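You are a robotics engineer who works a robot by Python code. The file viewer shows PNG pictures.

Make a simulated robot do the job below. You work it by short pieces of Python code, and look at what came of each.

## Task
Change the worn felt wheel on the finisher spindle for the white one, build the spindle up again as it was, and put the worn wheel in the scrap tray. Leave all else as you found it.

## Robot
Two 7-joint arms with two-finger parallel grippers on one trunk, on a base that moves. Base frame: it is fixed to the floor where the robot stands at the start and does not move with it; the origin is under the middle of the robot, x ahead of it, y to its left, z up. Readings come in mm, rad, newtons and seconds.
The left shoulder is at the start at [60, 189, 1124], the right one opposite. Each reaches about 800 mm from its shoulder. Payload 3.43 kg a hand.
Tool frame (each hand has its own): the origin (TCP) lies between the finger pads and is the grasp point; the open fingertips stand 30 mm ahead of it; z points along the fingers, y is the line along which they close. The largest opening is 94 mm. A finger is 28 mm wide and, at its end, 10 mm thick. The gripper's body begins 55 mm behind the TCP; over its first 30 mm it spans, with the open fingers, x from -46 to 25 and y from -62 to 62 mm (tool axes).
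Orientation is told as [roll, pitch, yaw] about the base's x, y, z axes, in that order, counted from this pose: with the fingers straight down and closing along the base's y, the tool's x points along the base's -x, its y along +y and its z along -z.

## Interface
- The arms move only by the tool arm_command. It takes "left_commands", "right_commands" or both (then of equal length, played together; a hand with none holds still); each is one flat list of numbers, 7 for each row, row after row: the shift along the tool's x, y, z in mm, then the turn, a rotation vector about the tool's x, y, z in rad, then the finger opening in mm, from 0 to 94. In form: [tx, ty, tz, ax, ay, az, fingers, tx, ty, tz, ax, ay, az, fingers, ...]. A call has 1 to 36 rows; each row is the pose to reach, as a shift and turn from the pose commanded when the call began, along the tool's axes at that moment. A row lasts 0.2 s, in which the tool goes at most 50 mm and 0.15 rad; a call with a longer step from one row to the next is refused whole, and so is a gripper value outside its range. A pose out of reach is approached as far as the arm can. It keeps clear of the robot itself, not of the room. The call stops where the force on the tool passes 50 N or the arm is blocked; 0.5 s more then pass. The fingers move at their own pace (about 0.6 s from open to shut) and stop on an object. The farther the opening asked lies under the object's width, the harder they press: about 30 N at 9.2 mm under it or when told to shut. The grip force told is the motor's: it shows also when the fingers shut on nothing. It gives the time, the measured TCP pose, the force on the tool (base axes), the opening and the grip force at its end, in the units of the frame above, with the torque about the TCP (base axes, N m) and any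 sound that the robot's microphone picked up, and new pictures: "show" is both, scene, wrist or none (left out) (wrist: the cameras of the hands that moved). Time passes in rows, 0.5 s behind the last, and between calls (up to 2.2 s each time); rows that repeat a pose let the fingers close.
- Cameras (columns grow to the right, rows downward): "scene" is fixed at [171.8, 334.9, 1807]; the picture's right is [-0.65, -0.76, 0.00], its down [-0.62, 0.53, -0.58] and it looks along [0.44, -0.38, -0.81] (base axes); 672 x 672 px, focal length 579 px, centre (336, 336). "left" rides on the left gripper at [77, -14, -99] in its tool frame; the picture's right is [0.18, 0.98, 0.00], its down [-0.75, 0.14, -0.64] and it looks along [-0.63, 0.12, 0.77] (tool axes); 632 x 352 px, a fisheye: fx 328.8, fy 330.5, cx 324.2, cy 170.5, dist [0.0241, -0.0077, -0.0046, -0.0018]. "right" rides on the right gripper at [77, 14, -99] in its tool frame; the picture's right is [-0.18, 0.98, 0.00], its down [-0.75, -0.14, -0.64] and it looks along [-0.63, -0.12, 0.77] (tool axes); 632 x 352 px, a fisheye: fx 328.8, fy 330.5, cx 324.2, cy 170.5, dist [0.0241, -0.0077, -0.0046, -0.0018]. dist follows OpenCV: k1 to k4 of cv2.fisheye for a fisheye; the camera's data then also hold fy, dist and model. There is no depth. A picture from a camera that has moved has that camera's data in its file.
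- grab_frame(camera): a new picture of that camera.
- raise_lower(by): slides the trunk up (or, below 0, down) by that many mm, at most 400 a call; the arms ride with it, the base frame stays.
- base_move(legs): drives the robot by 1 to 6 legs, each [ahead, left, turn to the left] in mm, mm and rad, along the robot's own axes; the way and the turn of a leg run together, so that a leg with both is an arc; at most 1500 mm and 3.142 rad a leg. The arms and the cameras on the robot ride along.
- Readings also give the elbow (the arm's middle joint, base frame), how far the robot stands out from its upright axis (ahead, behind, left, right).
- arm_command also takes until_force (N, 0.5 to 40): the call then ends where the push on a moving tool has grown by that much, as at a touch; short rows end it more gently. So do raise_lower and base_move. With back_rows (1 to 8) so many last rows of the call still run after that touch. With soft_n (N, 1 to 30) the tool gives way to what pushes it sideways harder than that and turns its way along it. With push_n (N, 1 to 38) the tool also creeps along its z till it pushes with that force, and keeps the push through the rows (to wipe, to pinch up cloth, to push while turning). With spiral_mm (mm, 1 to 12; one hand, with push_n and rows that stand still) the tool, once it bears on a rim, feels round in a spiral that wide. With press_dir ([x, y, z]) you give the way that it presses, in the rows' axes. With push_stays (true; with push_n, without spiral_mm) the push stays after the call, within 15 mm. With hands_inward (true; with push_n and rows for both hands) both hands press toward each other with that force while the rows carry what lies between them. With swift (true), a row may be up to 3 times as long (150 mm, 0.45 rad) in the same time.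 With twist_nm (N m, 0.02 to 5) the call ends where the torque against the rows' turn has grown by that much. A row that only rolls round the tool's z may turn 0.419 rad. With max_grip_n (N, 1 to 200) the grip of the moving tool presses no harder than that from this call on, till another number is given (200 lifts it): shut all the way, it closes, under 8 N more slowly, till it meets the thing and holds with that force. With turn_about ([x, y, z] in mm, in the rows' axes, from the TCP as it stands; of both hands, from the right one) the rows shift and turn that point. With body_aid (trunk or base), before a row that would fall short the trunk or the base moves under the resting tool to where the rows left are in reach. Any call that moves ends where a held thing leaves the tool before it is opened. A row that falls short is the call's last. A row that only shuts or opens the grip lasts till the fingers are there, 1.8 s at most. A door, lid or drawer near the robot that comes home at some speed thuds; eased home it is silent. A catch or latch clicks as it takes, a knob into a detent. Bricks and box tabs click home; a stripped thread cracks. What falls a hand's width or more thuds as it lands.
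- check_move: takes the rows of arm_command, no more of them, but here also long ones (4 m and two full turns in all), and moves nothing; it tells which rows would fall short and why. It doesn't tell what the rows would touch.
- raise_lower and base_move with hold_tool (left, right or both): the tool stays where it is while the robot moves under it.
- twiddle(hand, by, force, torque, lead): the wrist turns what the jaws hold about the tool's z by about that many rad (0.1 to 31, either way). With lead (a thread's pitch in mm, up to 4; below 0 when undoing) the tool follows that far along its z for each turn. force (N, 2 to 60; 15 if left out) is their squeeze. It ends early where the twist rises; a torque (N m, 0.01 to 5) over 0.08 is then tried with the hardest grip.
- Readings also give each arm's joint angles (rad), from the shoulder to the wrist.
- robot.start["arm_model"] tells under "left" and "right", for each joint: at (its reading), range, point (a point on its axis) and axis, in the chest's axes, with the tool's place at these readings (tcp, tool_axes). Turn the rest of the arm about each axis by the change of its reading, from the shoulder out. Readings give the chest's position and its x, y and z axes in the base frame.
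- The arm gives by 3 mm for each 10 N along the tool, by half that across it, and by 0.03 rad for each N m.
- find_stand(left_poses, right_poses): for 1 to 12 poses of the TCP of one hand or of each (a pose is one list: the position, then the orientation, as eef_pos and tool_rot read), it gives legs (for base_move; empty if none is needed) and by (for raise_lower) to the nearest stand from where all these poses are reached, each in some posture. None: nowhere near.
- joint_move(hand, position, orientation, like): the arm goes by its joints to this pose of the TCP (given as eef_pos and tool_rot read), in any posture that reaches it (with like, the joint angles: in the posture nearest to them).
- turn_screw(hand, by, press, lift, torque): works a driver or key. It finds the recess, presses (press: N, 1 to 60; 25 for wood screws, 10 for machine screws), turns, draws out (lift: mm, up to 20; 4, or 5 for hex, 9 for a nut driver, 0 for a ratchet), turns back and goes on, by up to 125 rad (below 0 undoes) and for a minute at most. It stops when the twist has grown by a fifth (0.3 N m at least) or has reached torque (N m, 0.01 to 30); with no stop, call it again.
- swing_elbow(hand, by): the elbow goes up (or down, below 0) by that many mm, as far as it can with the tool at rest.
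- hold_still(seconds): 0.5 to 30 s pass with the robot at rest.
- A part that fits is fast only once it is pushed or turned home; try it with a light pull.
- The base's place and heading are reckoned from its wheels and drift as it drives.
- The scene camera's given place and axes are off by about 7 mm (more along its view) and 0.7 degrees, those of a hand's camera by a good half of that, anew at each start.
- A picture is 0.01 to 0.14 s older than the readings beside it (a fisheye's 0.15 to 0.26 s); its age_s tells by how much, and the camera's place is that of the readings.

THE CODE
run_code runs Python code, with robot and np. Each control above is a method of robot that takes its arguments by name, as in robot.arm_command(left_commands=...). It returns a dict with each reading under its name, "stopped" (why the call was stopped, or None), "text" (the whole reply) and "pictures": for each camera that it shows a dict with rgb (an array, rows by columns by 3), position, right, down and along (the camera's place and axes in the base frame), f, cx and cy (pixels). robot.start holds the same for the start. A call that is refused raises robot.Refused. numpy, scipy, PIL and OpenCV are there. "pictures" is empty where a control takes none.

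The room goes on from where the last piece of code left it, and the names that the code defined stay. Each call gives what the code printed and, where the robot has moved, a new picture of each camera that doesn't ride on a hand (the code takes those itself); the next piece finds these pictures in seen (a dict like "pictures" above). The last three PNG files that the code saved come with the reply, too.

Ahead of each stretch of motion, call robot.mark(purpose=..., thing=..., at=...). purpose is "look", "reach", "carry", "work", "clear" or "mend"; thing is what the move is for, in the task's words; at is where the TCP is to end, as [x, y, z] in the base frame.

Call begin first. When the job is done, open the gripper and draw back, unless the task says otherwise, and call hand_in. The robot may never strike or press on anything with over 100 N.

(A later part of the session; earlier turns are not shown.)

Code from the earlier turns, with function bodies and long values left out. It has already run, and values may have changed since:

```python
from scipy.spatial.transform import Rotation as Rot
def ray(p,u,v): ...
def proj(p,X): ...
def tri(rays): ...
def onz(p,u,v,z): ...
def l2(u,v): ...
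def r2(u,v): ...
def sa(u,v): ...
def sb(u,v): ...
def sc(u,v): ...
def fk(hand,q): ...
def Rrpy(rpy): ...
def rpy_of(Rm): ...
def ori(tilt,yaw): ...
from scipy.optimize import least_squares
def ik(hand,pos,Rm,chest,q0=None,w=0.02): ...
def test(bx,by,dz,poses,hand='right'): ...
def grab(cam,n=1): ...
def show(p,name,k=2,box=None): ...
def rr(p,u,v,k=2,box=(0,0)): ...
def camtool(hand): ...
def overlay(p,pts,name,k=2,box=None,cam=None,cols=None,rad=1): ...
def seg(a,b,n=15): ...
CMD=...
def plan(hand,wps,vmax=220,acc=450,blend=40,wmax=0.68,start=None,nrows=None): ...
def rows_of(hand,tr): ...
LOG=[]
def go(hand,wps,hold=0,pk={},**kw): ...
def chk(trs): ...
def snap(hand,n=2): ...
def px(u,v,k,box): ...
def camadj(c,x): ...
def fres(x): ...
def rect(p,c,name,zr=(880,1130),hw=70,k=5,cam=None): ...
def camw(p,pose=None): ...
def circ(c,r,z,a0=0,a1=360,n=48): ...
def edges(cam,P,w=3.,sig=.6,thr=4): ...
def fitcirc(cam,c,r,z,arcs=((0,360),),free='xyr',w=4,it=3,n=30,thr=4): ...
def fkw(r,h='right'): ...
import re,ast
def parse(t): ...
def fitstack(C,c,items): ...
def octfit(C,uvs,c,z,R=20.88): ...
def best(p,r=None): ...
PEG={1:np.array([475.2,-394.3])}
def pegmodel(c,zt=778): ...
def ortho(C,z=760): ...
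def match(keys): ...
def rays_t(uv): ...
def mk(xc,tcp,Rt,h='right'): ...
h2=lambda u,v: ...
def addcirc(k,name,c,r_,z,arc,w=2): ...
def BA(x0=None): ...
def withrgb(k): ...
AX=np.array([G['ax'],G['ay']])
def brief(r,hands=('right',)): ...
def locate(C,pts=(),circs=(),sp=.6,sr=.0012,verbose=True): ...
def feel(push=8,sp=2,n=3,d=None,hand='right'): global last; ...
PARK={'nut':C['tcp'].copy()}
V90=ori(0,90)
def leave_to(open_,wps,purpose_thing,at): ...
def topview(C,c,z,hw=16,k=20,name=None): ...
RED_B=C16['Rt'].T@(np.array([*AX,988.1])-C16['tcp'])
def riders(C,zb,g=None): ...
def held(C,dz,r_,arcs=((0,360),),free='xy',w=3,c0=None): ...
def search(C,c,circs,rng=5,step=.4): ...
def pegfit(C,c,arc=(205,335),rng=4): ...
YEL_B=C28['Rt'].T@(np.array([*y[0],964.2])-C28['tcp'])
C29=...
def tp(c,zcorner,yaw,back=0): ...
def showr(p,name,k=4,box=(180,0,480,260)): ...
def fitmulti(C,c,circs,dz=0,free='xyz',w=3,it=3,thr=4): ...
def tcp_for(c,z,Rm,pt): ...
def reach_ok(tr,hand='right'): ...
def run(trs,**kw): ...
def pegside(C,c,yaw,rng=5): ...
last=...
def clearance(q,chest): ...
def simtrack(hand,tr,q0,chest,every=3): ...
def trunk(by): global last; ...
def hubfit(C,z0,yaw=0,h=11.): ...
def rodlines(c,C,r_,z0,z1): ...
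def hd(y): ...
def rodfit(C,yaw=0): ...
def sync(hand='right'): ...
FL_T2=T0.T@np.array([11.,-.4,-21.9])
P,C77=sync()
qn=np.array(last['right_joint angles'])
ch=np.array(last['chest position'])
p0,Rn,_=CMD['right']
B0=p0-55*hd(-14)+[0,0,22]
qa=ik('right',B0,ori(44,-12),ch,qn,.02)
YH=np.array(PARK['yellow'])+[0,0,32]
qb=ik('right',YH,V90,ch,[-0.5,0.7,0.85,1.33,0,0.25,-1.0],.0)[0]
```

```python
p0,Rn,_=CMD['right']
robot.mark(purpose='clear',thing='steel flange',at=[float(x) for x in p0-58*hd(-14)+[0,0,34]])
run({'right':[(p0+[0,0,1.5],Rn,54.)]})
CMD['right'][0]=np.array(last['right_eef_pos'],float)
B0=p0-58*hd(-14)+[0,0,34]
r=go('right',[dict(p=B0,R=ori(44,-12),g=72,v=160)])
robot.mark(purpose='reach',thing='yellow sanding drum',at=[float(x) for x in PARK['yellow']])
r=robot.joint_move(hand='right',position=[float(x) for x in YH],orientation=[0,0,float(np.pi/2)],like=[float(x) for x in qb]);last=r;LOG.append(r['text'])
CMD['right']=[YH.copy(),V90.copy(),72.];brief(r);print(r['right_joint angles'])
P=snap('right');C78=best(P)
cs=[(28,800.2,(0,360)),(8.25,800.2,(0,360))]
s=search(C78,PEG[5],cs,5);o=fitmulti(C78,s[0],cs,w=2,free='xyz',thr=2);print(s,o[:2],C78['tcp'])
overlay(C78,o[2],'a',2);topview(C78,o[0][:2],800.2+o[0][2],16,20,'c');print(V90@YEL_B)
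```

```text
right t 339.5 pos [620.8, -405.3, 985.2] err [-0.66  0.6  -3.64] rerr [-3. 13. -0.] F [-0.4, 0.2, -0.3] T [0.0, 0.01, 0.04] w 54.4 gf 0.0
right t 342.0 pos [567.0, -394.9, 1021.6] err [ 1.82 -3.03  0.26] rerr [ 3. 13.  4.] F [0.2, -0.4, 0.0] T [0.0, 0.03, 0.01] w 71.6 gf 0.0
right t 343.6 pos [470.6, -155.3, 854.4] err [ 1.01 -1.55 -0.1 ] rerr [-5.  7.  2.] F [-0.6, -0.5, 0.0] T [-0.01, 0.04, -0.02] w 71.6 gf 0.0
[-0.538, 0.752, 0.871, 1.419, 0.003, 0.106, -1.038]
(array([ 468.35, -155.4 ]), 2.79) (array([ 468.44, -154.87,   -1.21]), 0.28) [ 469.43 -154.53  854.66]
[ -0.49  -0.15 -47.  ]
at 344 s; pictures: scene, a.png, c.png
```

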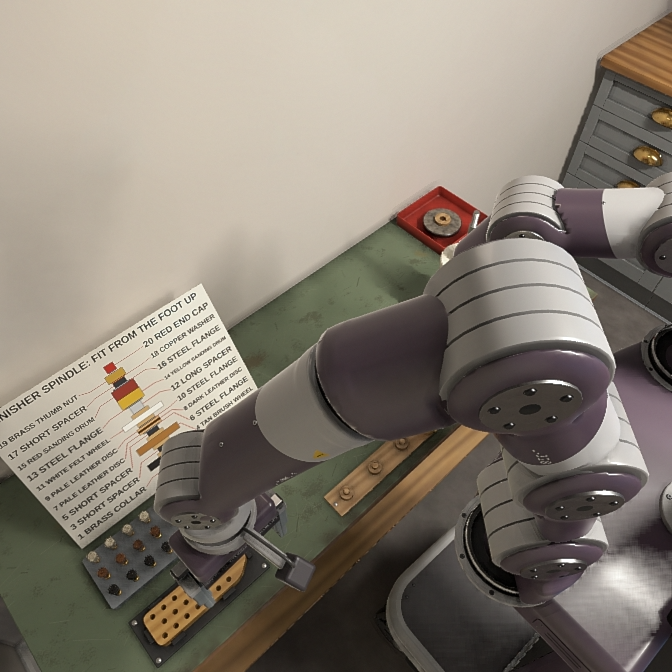

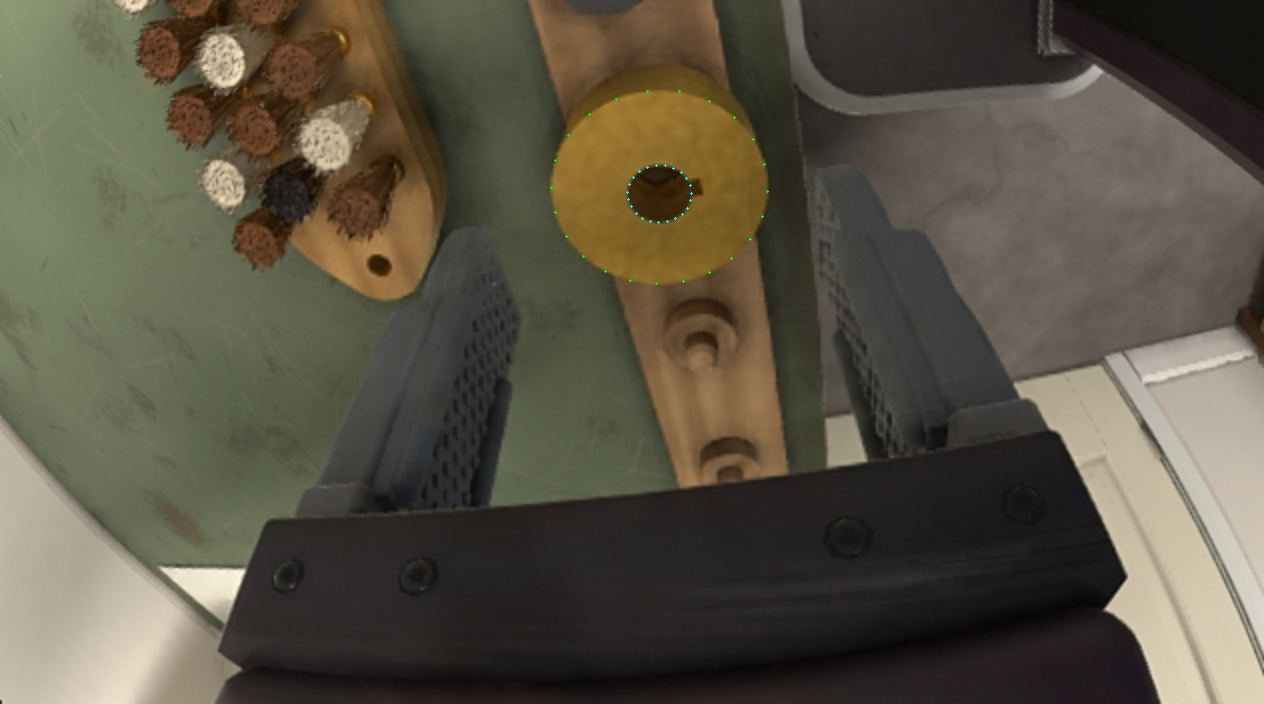

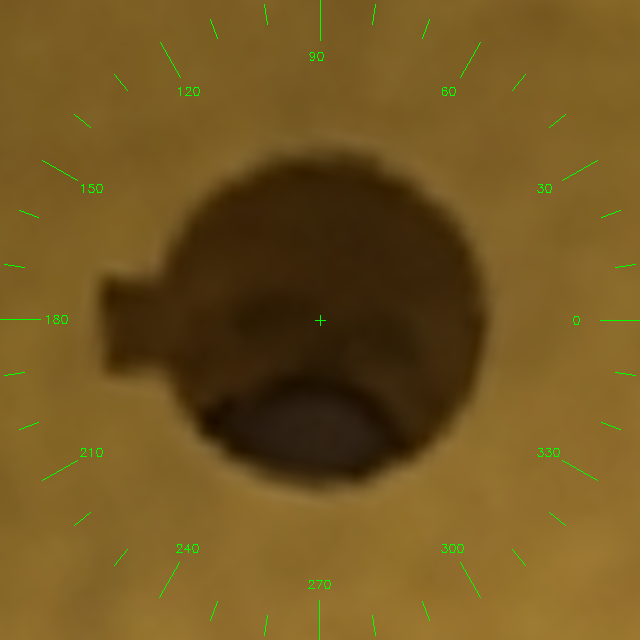

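```python
G=np.array([468.6,-154.3,822.6])
tr=plan('right',[dict(p=G,g=66,v=90)]);tr+=[(G,V90,66.),(G,V90,46.)]
r=run({'right':tr});print(r['right_joint angles'])
P=snap('right');C79=best(P)
cs=[(28,800.2,(215,325)),(28,800.2,(35,145)),(8.25,800.2,(0,360))]
s=search(C79,[468.4,-155],cs,3);o=fitmulti(C79,s[0],cs,w=2,free='xyz',thr=2);print(s,o[:2],C79['tcp'],np.degrees(rpy_of(C79['Rt'])))
YEL_B2=C79['Rt'].T@(np.array([o[0][0],o[0][1],775.2+o[0][2]])-C79['tcp']);print(V90@YEL_B2)
overlay(C79,o[2],'a',2);show(C29,'b',2);print(C29['tcp'])
```

```text
right t 345.1 pos [468.6, -155.4, 821.6] err [ 0.  -1.1 -1. ] rerr [1. 2. 3.] F [0.4, 0.5, -0.4] T [-0.01, 0.01, 0.01] w 55.2 gf 25.9
[-0.538, 0.862, 0.878, 1.333, 0.038, 0.07, -1.075]
(array([ 469.  , -155.85]), 2.16) (array([ 469.12, -155.28,   -0.99]), 0.2) [ 467.77 -155.39  821.54] [ 0.16 -0.05 90.21]
[  1.49   0.06 -47.33]
[ 632.19 -409.32 1123.98]
at 345 s; pictures: scene, a.png, b.png
```

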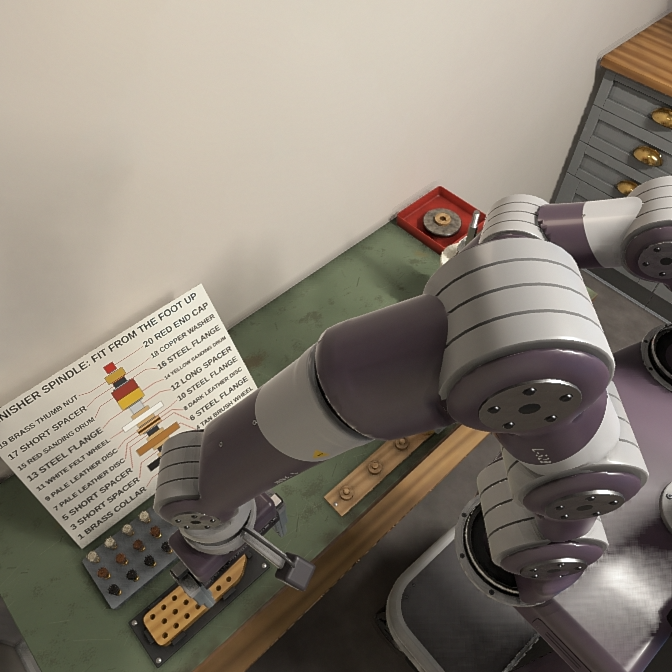

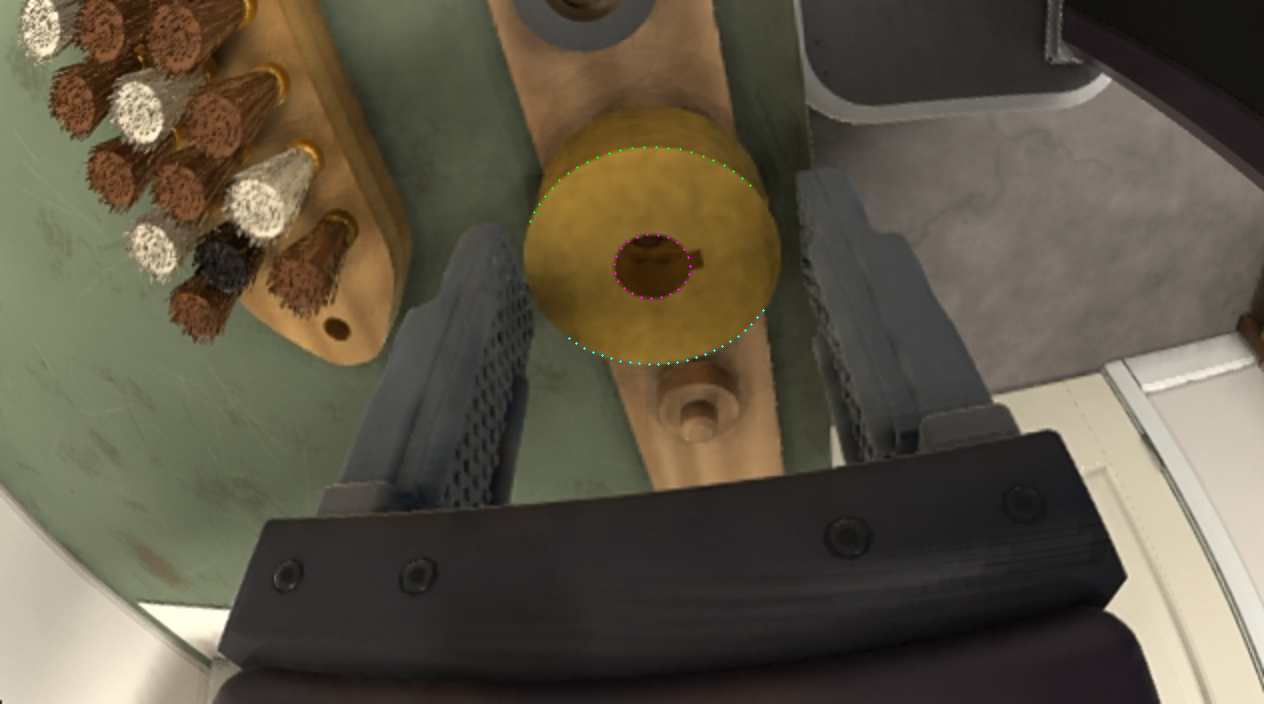

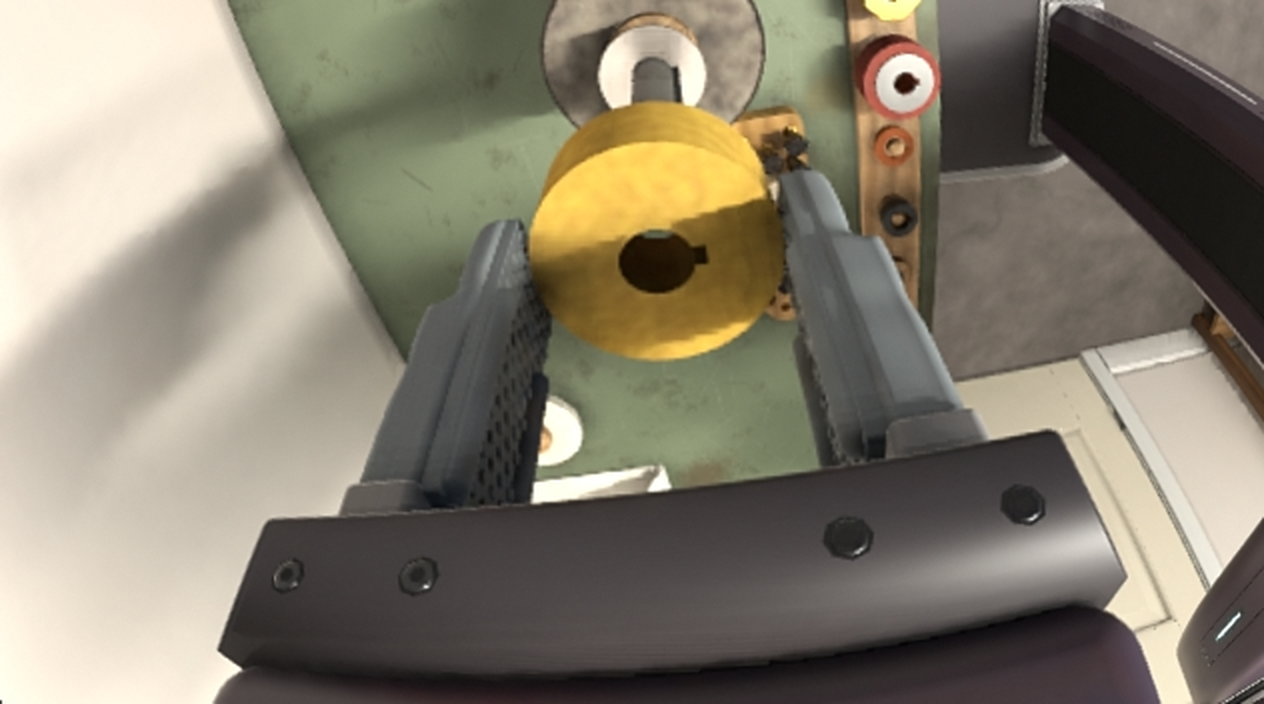

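```python
P=snap('right');C79=best(P)
s=search(C79,[468.4,-155],cs,3);o=fitmulti(C79,s[0],cs,w=2,free='xyz',thr=2);print(s,o[:2],C79['tcp'],np.degrees(rpy_of(C79['Rt'])))
YEL_B2=C79['Rt'].T@(np.array([o[0][0],o[0][1],775.2+o[0][2]])-C79['tcp']);print(V90@YEL_B2)
overlay(C79,o[2],'a',2)
for t in LOG:
    m=re.search(r'right_eef_pos: \[(.*?)\]',t);j=re.search(r'right_joint angles: \[(.*?)\]',t);w=re.search(r'right_gripper_width: (.*)',t);f=re.search(r'right_contact_force: (.*)',t);ro=re.search(r'right_tool_rot: \[(.*?)\]',t)
    if m and j:
        p=np.array(eval('['+m.group(1)+']'));rr=np.array(eval('['+ro.group(1)+']'))
        if abs(p[1]+408)<6 and abs(p[0]-633)<6 and abs(rr[1])<.1: print(p,rr,j.group(1),w.group(1),f.group(1))
```

```text
(array([ 469.  , -155.85]), 2.15) (array([ 469.14, -155.27,   -1.  ]), 0.21) [ 467.77 -155.39  821.54] [ 0.16 -0.05 90.21]
[  1.5    0.07 -47.34]
[ 628.3 -403.5 1130.1] [ 0.    0.01 -0.  ] 0.183, 0.569, 0.145, 1.56, 0.002, 0.871, -0.182 60.6 [1.3, 0.9, 0.5]
[ 634.6 -409.3 1087.7] [ 0.    0.01 -0.  ] 0.195, 0.651, 0.182, 1.529, 0.0, 0.785, -0.192 21.2 [1.3, 0.5, 2.3]
[ 634.8 -409.2 1121.7] [ 0.    0.01 -0.  ] 0.194, 0.6, 0.15, 1.525, 0.0, 0.871, -0.192 21.2 [-0.2, -0.9, -0.1]
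[ 635.3 -410.7 1099.5] [ 0.    0.   -0.34] 0.197, 0.607, 0.22, 1.497, 0.002, 0.815, 0.147 51.6 [0.0, 0.2, 0.7]
[ 631.4 -407.2 1067.6] [ 0.    0.   -0.34] 0.192, 0.646, 0.26, 1.504, 0.003, 0.731, 0.15 47.9 [0.6, -0.1, -0.1]
[ 634.4 -408.8 1069.2] [-0.01  0.01 -0.34] 0.19, 0.592, 0.387, 1.388, -0.01, 0.789, 0.161 58.5 [-0.5, -1.1, -0.1]
[ 633.4 -409.2 1070.9] [ 0.    0.   -0.34] 0.197, 0.574, 0.396, 1.405, 0.005, 0.766, 0.134 46.6 [0.6, 0.2, 0.4]
[ 634.1 -409.1 1080.9] [ 0.   -0.01  2.46] 0.194, 0.546, 0.422, 1.374, 0.002, 0.805, -2.66 38.8 [0.2, -0.1, -1.2]
[ 632.7 -407.4 1086.3] [-0.01 -0.    1.57] 0.19, 0.452, 0.581, 1.269, 0.002, 0.834, -1.761 42.6 [-0.8, -0.3, -0.2]
[ 637.4 -410.1 1020.8] [ 0.   -0.    1.57] 0.194, 0.595, 0.621, 1.21, 0.0, 0.717, -1.763 66.2 [-0.2, -0.1, 0.1]
[ 633.7 -409.2 1022.5] [ 0.   -0.    1.57] 0.194, 0.574, 0.63, 1.229, 0.0, 0.707, -1.765 55.3 [0.5, -0.3, -0.2]
[ 632.9 -410.2 1113.2] [ 0.   -0.    1.57] 0.194, 0.422, 0.545, 1.274, 0.0, 0.901, -1.765 55.3 [0.4, -0.4, -1.2]
[ 633.5 -408.4 1016.1] [-0.    0.    1.58] 0.192, 0.564, 0.689, 1.176, -0.002, 0.709, -1.766 65.7 [0.6, 0.2, 0.8]
[ 633.6 -407.7 1012.4] [0.   0.   1.58] 0.194, 0.572, 0.691, 1.171, 0.0, 0.703, -1.768 55.1 [0.4, -1.6, 0.0]
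[ 633.5 -410.2 1124.1] [0.   0.   1.58] 0.194, 0.386, 0.583, 1.23, 0.0, 0.941, -1.768 55.1 [-0.3, 0.6, -1.3]
at 345 s; pictures: a.png
```

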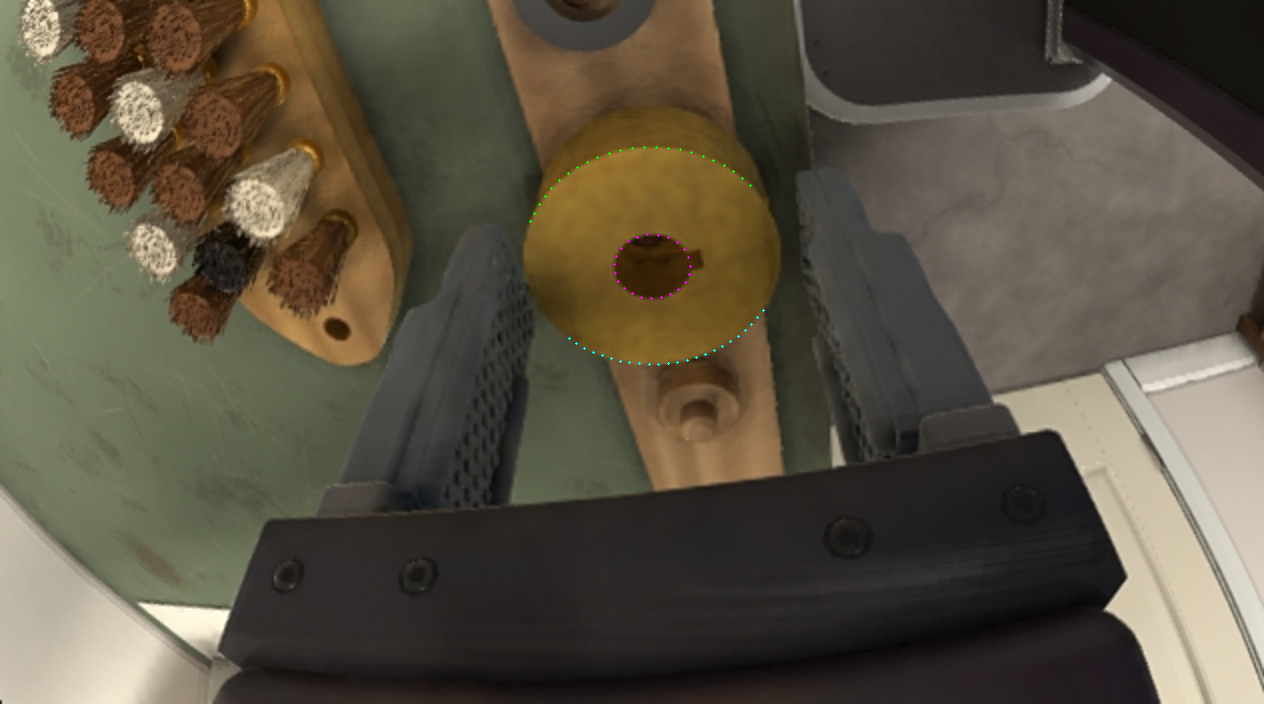

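```python
p0,Rn,_=CMD['right']
YEL_B2=V90.T@np.array([-.4,.05,-47.3])
H=tcp_for([633.2,-408.3],1073,V90,YEL_B2)
tr=plan('right',[dict(p=p0+[0,0,45],v=100,b=25),dict(p=[555,-320,1110],b=90),dict(p=H+[-6,6,14],b=12,v=160),dict(p=H,v=60)])
ok=reach_ok(tr);print(len(tr),ok,H)
for p,Rm,g in tr: print(np.round(p),end=' ')
if ok[0]:
    robot.mark(purpose='carry',thing='yellow sanding drum',at=[float(x) for x in tcp_for(AX,965,V90,YEL_B2)])
    r=run({'right':tr});print(r['right_joint angles'])
    P=snap('right');C80=best(P)
    b=C80['tcp']+C80['Rt']@YEL_B2
    cs=[(28,b[2]+25,(215,325)),(28,b[2]+25,(35,145)),(8.25,b[2]+25,(0,360))]
    o=fitmulti(C80,b,cs,w=2,free='xyz',thr=2);print(o[:2],b,C80['tcp'],np.degrees(rpy_of(C80['Rt'])))
    cs3=[(21,965,(130,410)),(8,965,(200,340))]
    s=search(C80,AX,cs3,4);o3=fitmulti(C80,s[0],cs3,w=2,free='xy',thr=2);print(s,o3[:2],search(C29,AX,cs3,4))
    overlay(C80,o[2]+o3[2]+rodlines(o3[0][:2],C80,8,965,1029),'a',4,(230,0,430,200))
```

```text
16 (True, 'every row is in reach') [ 633.6  -408.35 1120.3 ]
[ 469. -154.  831.] [ 469. -155.  850.] [ 471. -159.  869.] [ 478. -173.  894.] [ 490. -195.  928.] [ 502. -218.  961.] [ 514. -241.  995.] [ 526. -264. 1029.] [ 539. -288. 1062.] [ 554. -313. 1090.] [ 569. -334. 1108.] [ 587. -356. 1120.] [ 607. -378. 1127.] [ 623. -397. 1132.] [ 631. -405. 1127.] [ 634. -408. 1120.] right t 349.5 pos [632.7, -408.3, 1120.1] err [-0.9   0.05 -0.2 ] rerr [2. 2. 3.] F [-0.2, 0.0, -0.9] T [-0.04, -0.01, -0.03] w 55.2 gf 26.1
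[0.195, 0.468, 0.435, 1.333, 0.002, 0.909, -1.768]
(array([ 632.8 , -408.83,   -0.05]), 0.23) [ 632.16 -408.65 1072.91] [ 632.68 -408.77 1120.21] [ 0.15 -0.09 90.21]
(array([ 633.3 , -409.63]), 1.97) (array([ 633.2 , -409.65,    0.  ]), 0.28) (array([ 633.35, -409.63]), 2.25)
at 349 s; pictures: scene, a.png
```

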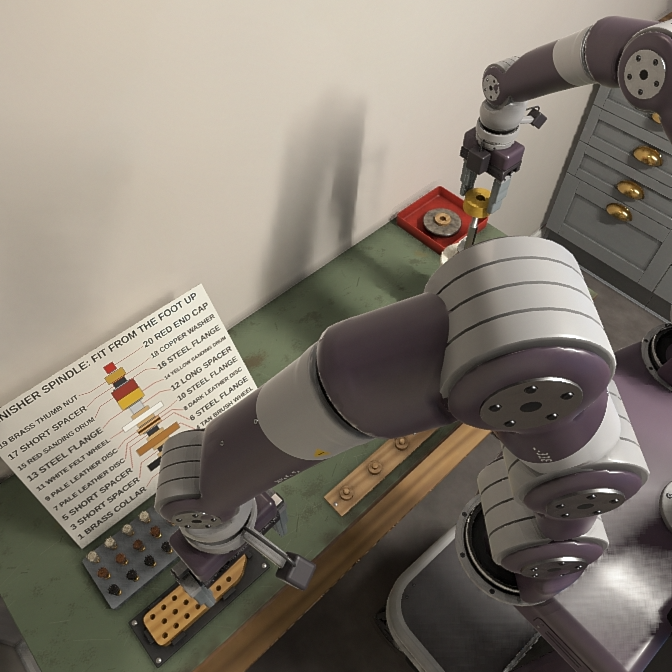

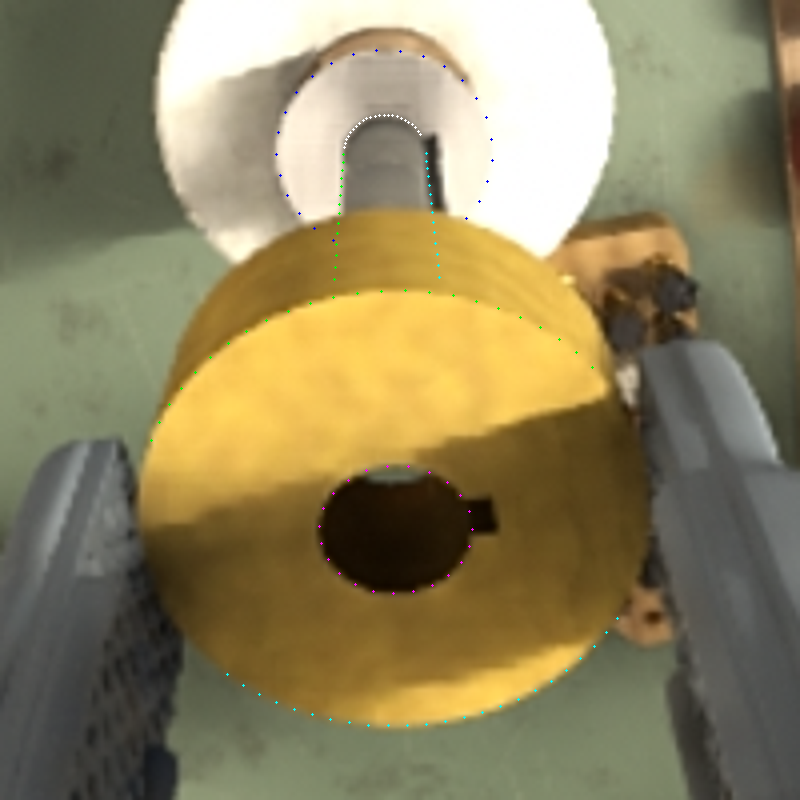

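```python
p0=CMD['right'][0].copy();q=p0+[-0.2,0,0]
zs=965+47.3
r=go('right',[dict(p=[q[0],q[1],zs+6],v=60,b=0),dict(p=[q[0],q[1],zs-2],v=12)],until_force=4)
P=snap('right');C81=best(P);print(C81['tcp'],C81['tcp']+C81['Rt']@YEL_B2)
show(P,'a',4,(230,0,430,200))
```

```text
right t 352.1 pos [632.9, -408.4, 1075.4] err [-0.61 -0.05  0.  ] rerr [1. 2. 3.] F [0.9, -0.7, 0.4] T [-0.04, -0.02, 0.04] w 55.2 gf 26.0
  > stopped in row 5 (right hand): the force on the tool changed by as much as was asked; the commanded pose now lies on the row's line, as far along as the tool got
[ 632.04 -408.15 1075.47] [ 631.54 -408.08 1028.17]
at 352 s; pictures: scene, a.png
```

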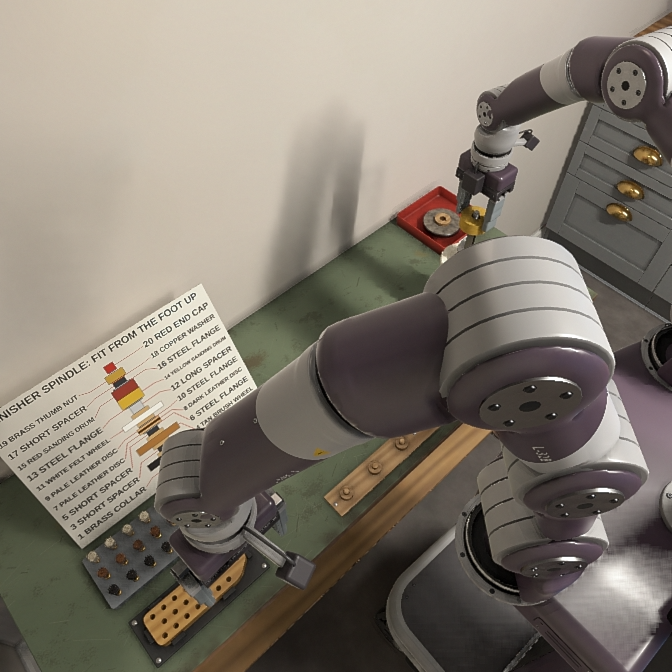

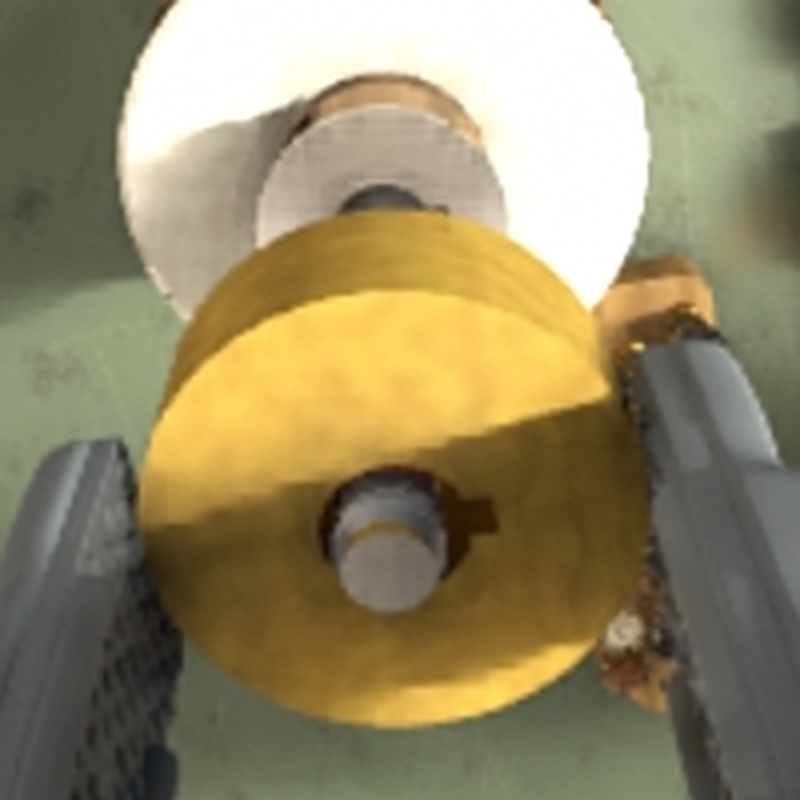

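```python
r=feel(6,1.5)
P,C82=sync();print(C82['tcp'],C82['tcp']+C82['Rt']@YEL_B2,np.degrees(rpy_of(C82['Rt'])))
show(P,'a',2)
```

```text
right t 358.1 pos [633.7, -408.3, 1056.8] err [  0.19   0.05 -18.6 ] rerr [ 9.  4. -3.] F [1.7, -1.1, -0.3] T [0.06, -0.03, -0.02] w 55.2 gf 26.5
  > the right tool went since the first touch: [0.2, -0.8, -18.6]
  > stopped in row 3 (right hand): it sank and bears again, or is held from two sides; the commanded pose is now the measured one
[ 633.87 -407.67 1056.34] [ 633.27 -407.22 1009.05] [ 0.24 -0.48 89.85]
at 358 s; pictures: scene, a.png
```

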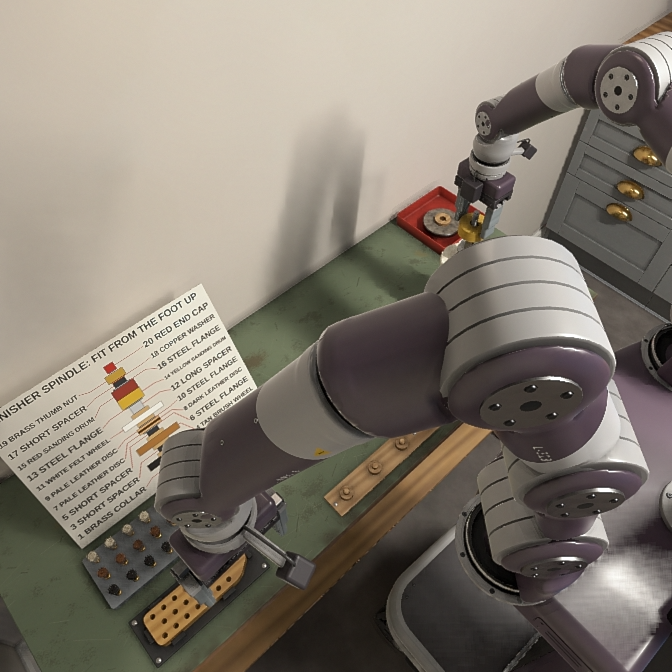

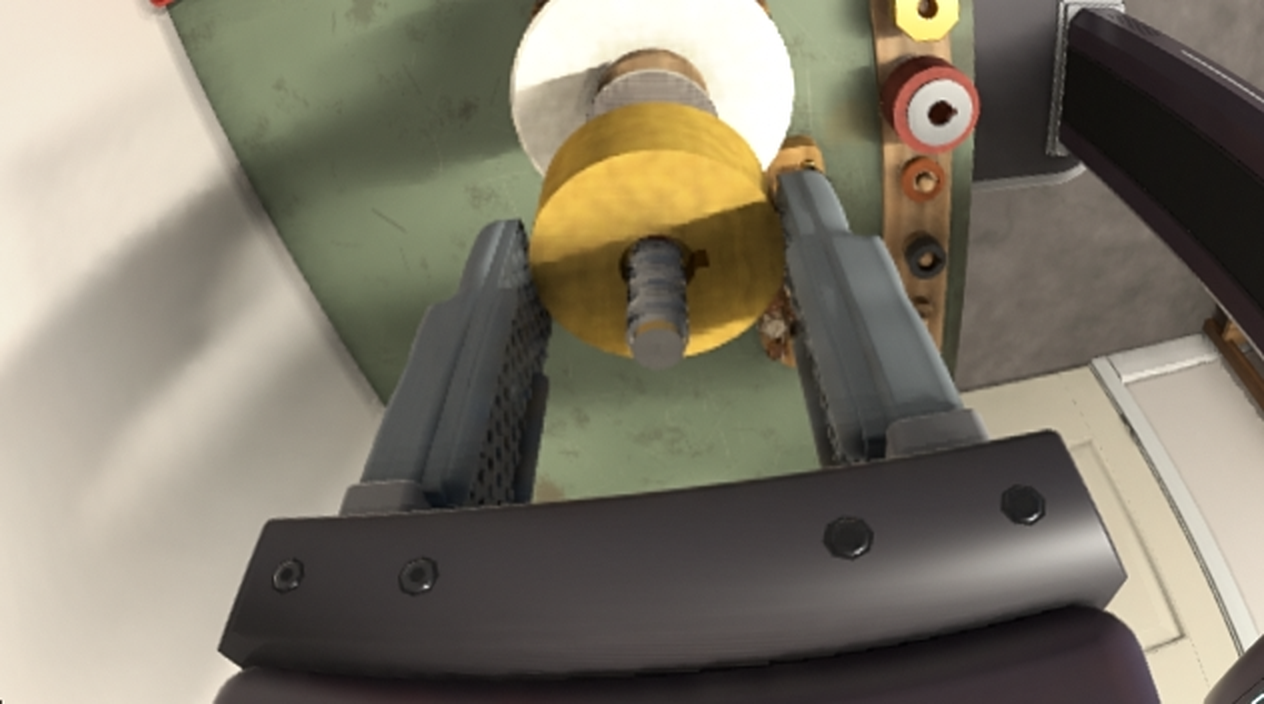

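```python
def fittilt(C,c,circs,rv=(0,0),it=4,w=4):
    x=np.array([*c,*rv],float)
    def pts(x):
        Rm=Rot.from_rotvec([x[3],x[4],0]).as_matrix()
        return [circ((0,0),r_,z,*arc,24)@Rm.T+x[:3] for r_,z,arc in circs]
    for i in range(it):
        E=[edges(C,Pp,w=max(1.5,w/(i+1)),thr=2) for Pp in pts(x)]
        def f(v):
            o=[]
            for Pp,e in zip(pts(v),E):
                uv=proj(C,Pp);o+=[(uv[j]-q)@nn for j,q,nn in e]
            return np.array(o)
        s=least_squares(f,x,loss='soft_l1',f_scale=.3);x=s.x
    return x[:3],np.degrees(x[3:]),round(float(np.sqrt(np.mean(s.fun**2))),2),pts(x)
dr=[(28,25,(215,325)),(28,25,(30,70)),(28,25,(110,150)),(28,0,(225,315))]
for C in (C80,C81,C82):
    o=fittilt(C,C['tcp']+C['Rt']@YEL_B2,dr);print(o[:3],C['tcp'])
overlay(C82,o[3],'a',5,(240,20,420,200));show(P,'b',5,(240,20,420,200));print(last['text'])
```

```text
(array([ 632.93, -407.92, 1071.94]), array([ 0.89, -0.03]), 0.26) [ 632.68 -408.77 1120.21]
(array([ 632.34, -407.35, 1027.23]), array([ 0.86, -0.13]), 0.25) [ 632.04 -408.15 1075.47]
(array([ 634.16, -407.76, 1008.11]), array([-2.18, -0.05]), 0.23) [ 633.87 -407.67 1056.34]
clock: 358.1
left_eef_pos: [377.5, 299.7, 1170.0]
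left_tool_rot: [0.001, 0.004, 0.091]
left_contact_force: [0.0, -0.6, 0.5]
left_mean force: [0.0, 0.04, 0.12]
left_wrist_torque: [-0.02, -0.02, 0.01]
left_gripper_width: 94.3
left_gripper_force: 0.0
left_joint angles: [0.913, 0.147, 0.126, 2.133, -0.003, 0.737, -0.819]
left_elbow: [250.8, 133.2, 1554.8]
right_eef_pos: [633.7, -408.3, 1056.8]
right_tool_rot: [0.004, -0.009, 1.568]
right_contact_force: [1.7, -1.1, -0.3]
right_mean force: [0.36, -1.82, 3.23]
right_wrist_torque: [0.06, -0.03, -0.02]
right_gripper_width: 55.2
right_gripper_force: 26.5
right_joint angles: [0.197, 0.564, 0.494, 1.319, 0.01, 0.768, -1.773]
right_elbow: [428.0, -367.9, 1433.1]
right joints allow a turn about the tool's z of: [4.712, -1.222]
the right tool went since the first touch: [0.2, -0.8, -18.6]
trunk travel left (down, up): [-825.0, 165.0]
robot x, y, heading: [130.6, -132.1, 0.001]
stands out: [554.0, 230.0, 495.0, 381.0]
chest position: [130.2, -132.8, 1252.2]
chest axes: [[1.0, 0.0004, -0.0015], [-0.0004, 1.0, -0.0001], [0.0015, 0.0001, 1.0]]
stopped in row 3 (right hand): it sank and bears again, or is held from two sides; the commanded pose is now the measured one
at 358 s; pictures: a.png, b.png
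```

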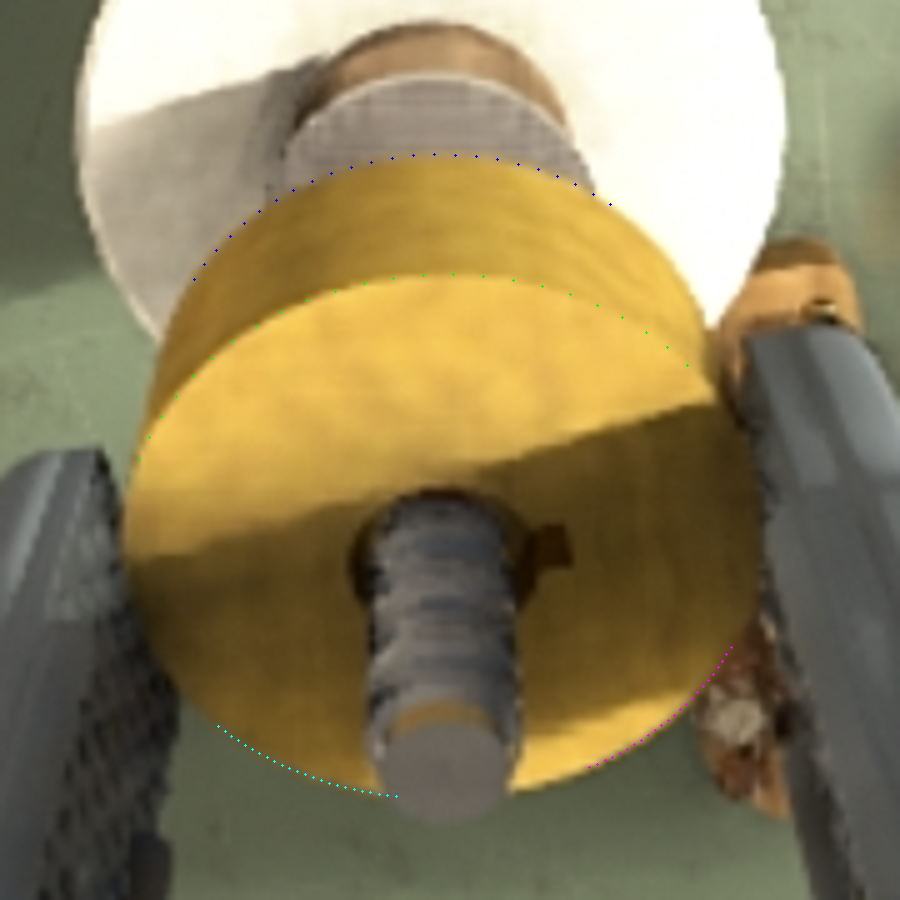

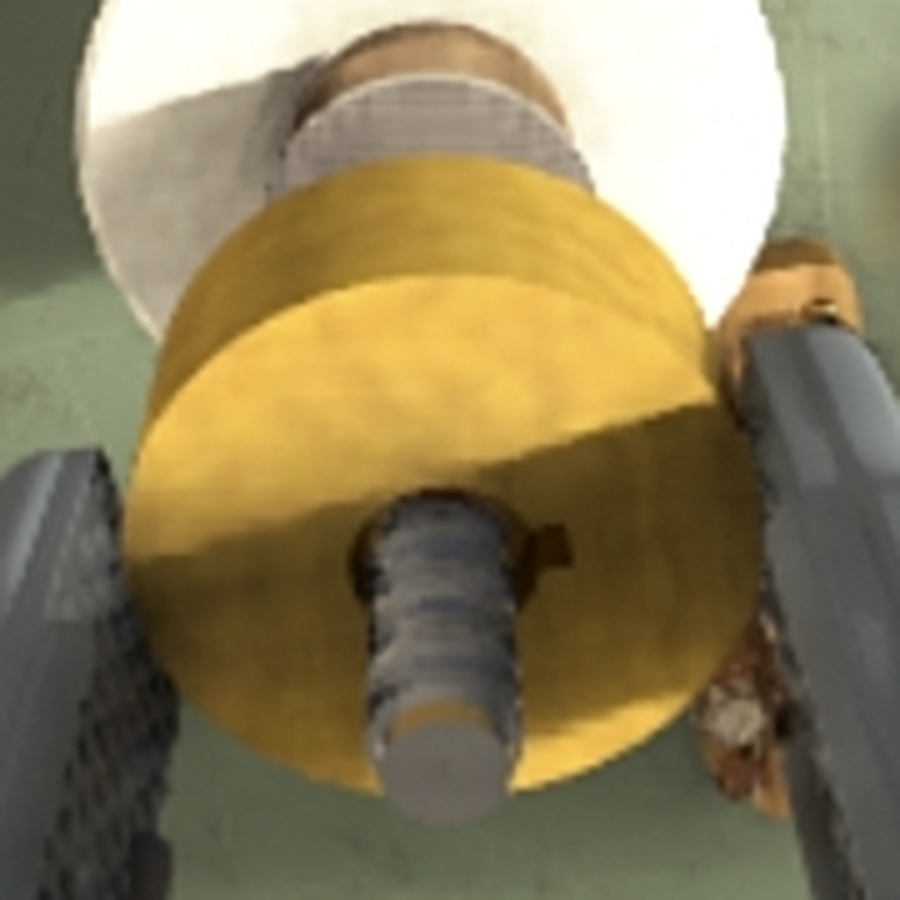

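```python
p0,Rn,_=CMD['right'];p0=p0.copy()
piv=p0+Rn@np.array([0,0,31.])
dR=Rot.from_rotvec([np.radians(2.6),0,0]).as_matrix()
q=piv+dR@(p0-piv)+[-0.2,-0.4,0];R1=dR@Rn
robot.mark(purpose='carry',thing='yellow sanding drum',at=[float(q[0]),float(q[1]),1012.])
r=go('right',[dict(p=q+[0,0,-1.5],R=R1,v=20,b=1),dict(p=[q[0],q[1],zs+6],v=60,b=0),dict(p=[q[0],q[1],zs-2],v=12)],until_force=7)
P=snap('right');C83=best(P);print(C83['tcp'],C83['tcp']+C83['Rt']@YEL_B2)
o=fittilt(C83,C83['tcp']+C83['Rt']@YEL_B2,dr);print(o[:3])
show(P,'a',2)
```

```text
right t 361.3 pos [633.3, -410.3, 1010.5] err [-0.37 -0.83  0.2 ] rerr [-3. -4.  1.] F [1.3, -0.3, 0.2] T [-0.03, 0.0, 0.0] w 55.2 gf 26.1
[ 633.39 -410.58 1010.78] [ 632.98 -408.11  963.55]
(array([ 633.81, -408.78,  962.78]), array([ 0.13, -0.22]), 0.29)
at 361 s; pictures: scene, a.png
```

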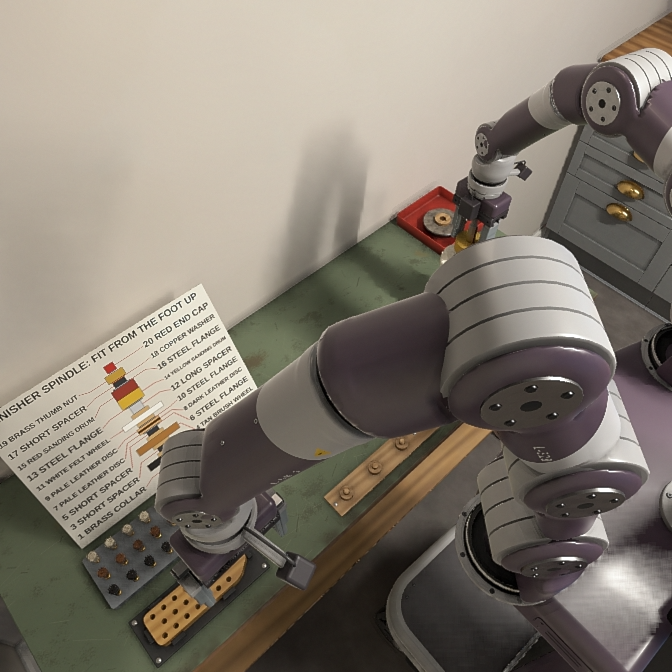

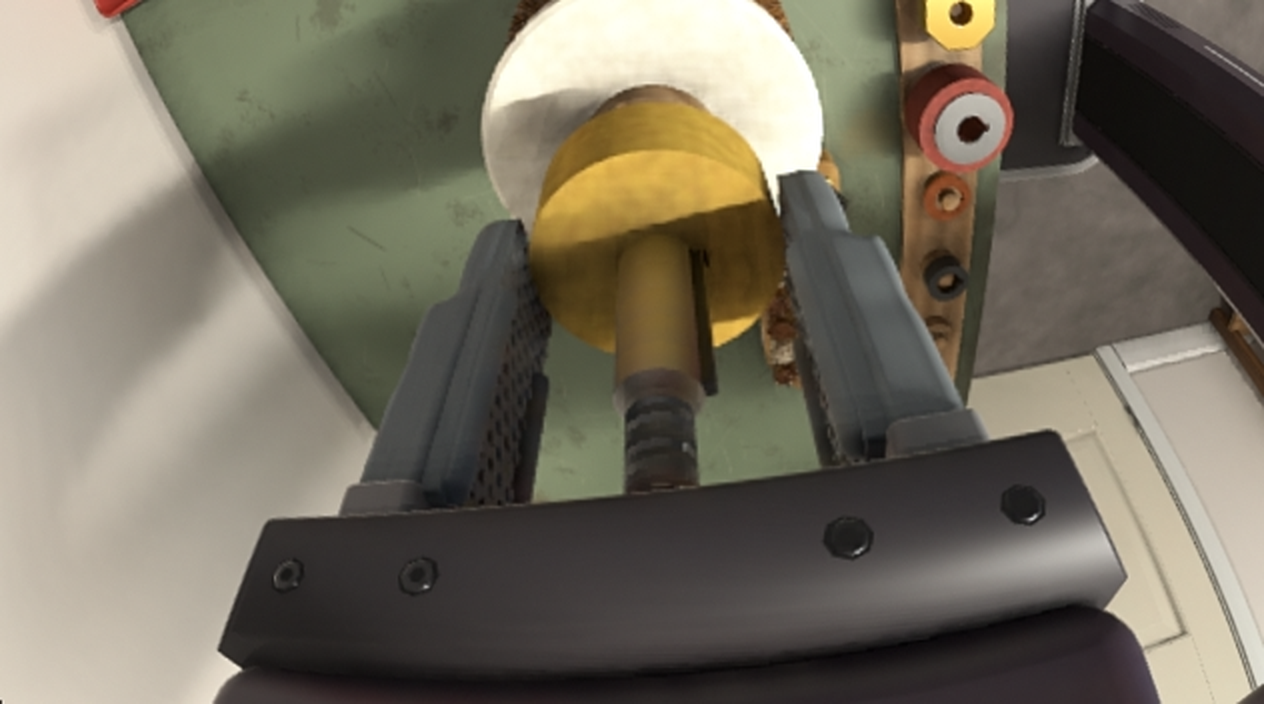

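```python
p0,Rn,_=CMD['right'];p0=p0.copy()
RH=np.array(PARK['red'])+[0,0,38]
tr=plan('right',[dict(p=p0+[0,10,22],R=V90,g=70,v=120,b=12),dict(p=p0+[-4,62,32],g=72,b=30),dict(p=[500,-332,950],b=70),dict(p=RH)],start=(p0,Rn,70.))
ok=reach_ok(tr);print(len(tr),ok)
for p,Rm,g in tr: print(np.round(p),end=' ')
if ok[0]:
    robot.mark(purpose='clear',thing='yellow sanding drum',at=[float(x) for x in p0])
    run({'right':[(p0,Rn,70.)]})
    Pq=snap('right');C84=best(Pq)
    robot.mark(purpose='reach',thing='red sanding drum with steel flange',at=[float(x) for x in PARK['red']])
    r=run({'right':tr});print(r['right_joint angles'])
    P=snap('right');C85=best(P)
    cs=[(28,800.2,(0,360))];csf=[(21,802.7,(0,360)),(8.25,802.7,(0,360))]
    s=search(C85,PEG[2],cs,5);o=fitmulti(C85,s[0],cs,w=2,free='xyz',thr=2);print(s,o[:2],C85['tcp'])
    s2=search(C85,PEG[2],csf,5);o2=fitmulti(C85,s2[0],csf,w=2,free='xyz',thr=2);print(s2,o2[:2])
    overlay(C85,o[2]+o2[2],'a',2);topview(C85,o2[0][:2],802.7+o2[0][2],16,20,'c');print(V90@RED_B)
    print(fittilt(C84,C84['tcp']+C84['Rt']@YEL_B2,dr)[:3])
```

```text
10 (True, 'every row is in reach')
[ 634. -406. 1018.] [ 633. -389. 1034.] [ 624. -353. 1036.] [ 589. -343. 1013.] [ 553. -338.  988.] [ 521. -335.  958.] [ 498. -333.  921.] [ 484. -332.  881.] [ 478. -332.  855.] [ 475. -332.  846.] right t 361.9 pos [633.8, -410.4, 1011.6] err [ 0.13 -0.93  1.3 ] rerr [-3. -2.  1.] F [-0.4, 1.4, 0.2] T [-0.01, 0.0, -0.02] w 69.7 gf 0.1
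right t 364.9 pos [477.3, -334.7, 845.9] err [ 1.85 -2.43 -0.26] rerr [-2. -1.  0.] F [0.2, -0.8, -0.4] T [-0.01, -0.03, 0.02] w 72.0 gf 0.1
[0.047, 0.651, 1.056, 1.422, 0.009, 0.012, -1.625]
(array([ 476.85, -333.  ]), 2.36) (array([ 476.83, -332.13,   -1.67]), 0.18) [ 476.41 -333.94  845.95]
(array([ 475.8, -332.5]), 3.23) (array([ 475.92, -332.12,   -0.85]), 0.23)
[  0.32   0.3  -33.2 ]
(array([ 631.58, -410.36,  965.99]), array([1.3 , 3.41]), 0.44)
at 365 s; pictures: scene, a.png, c.png
```

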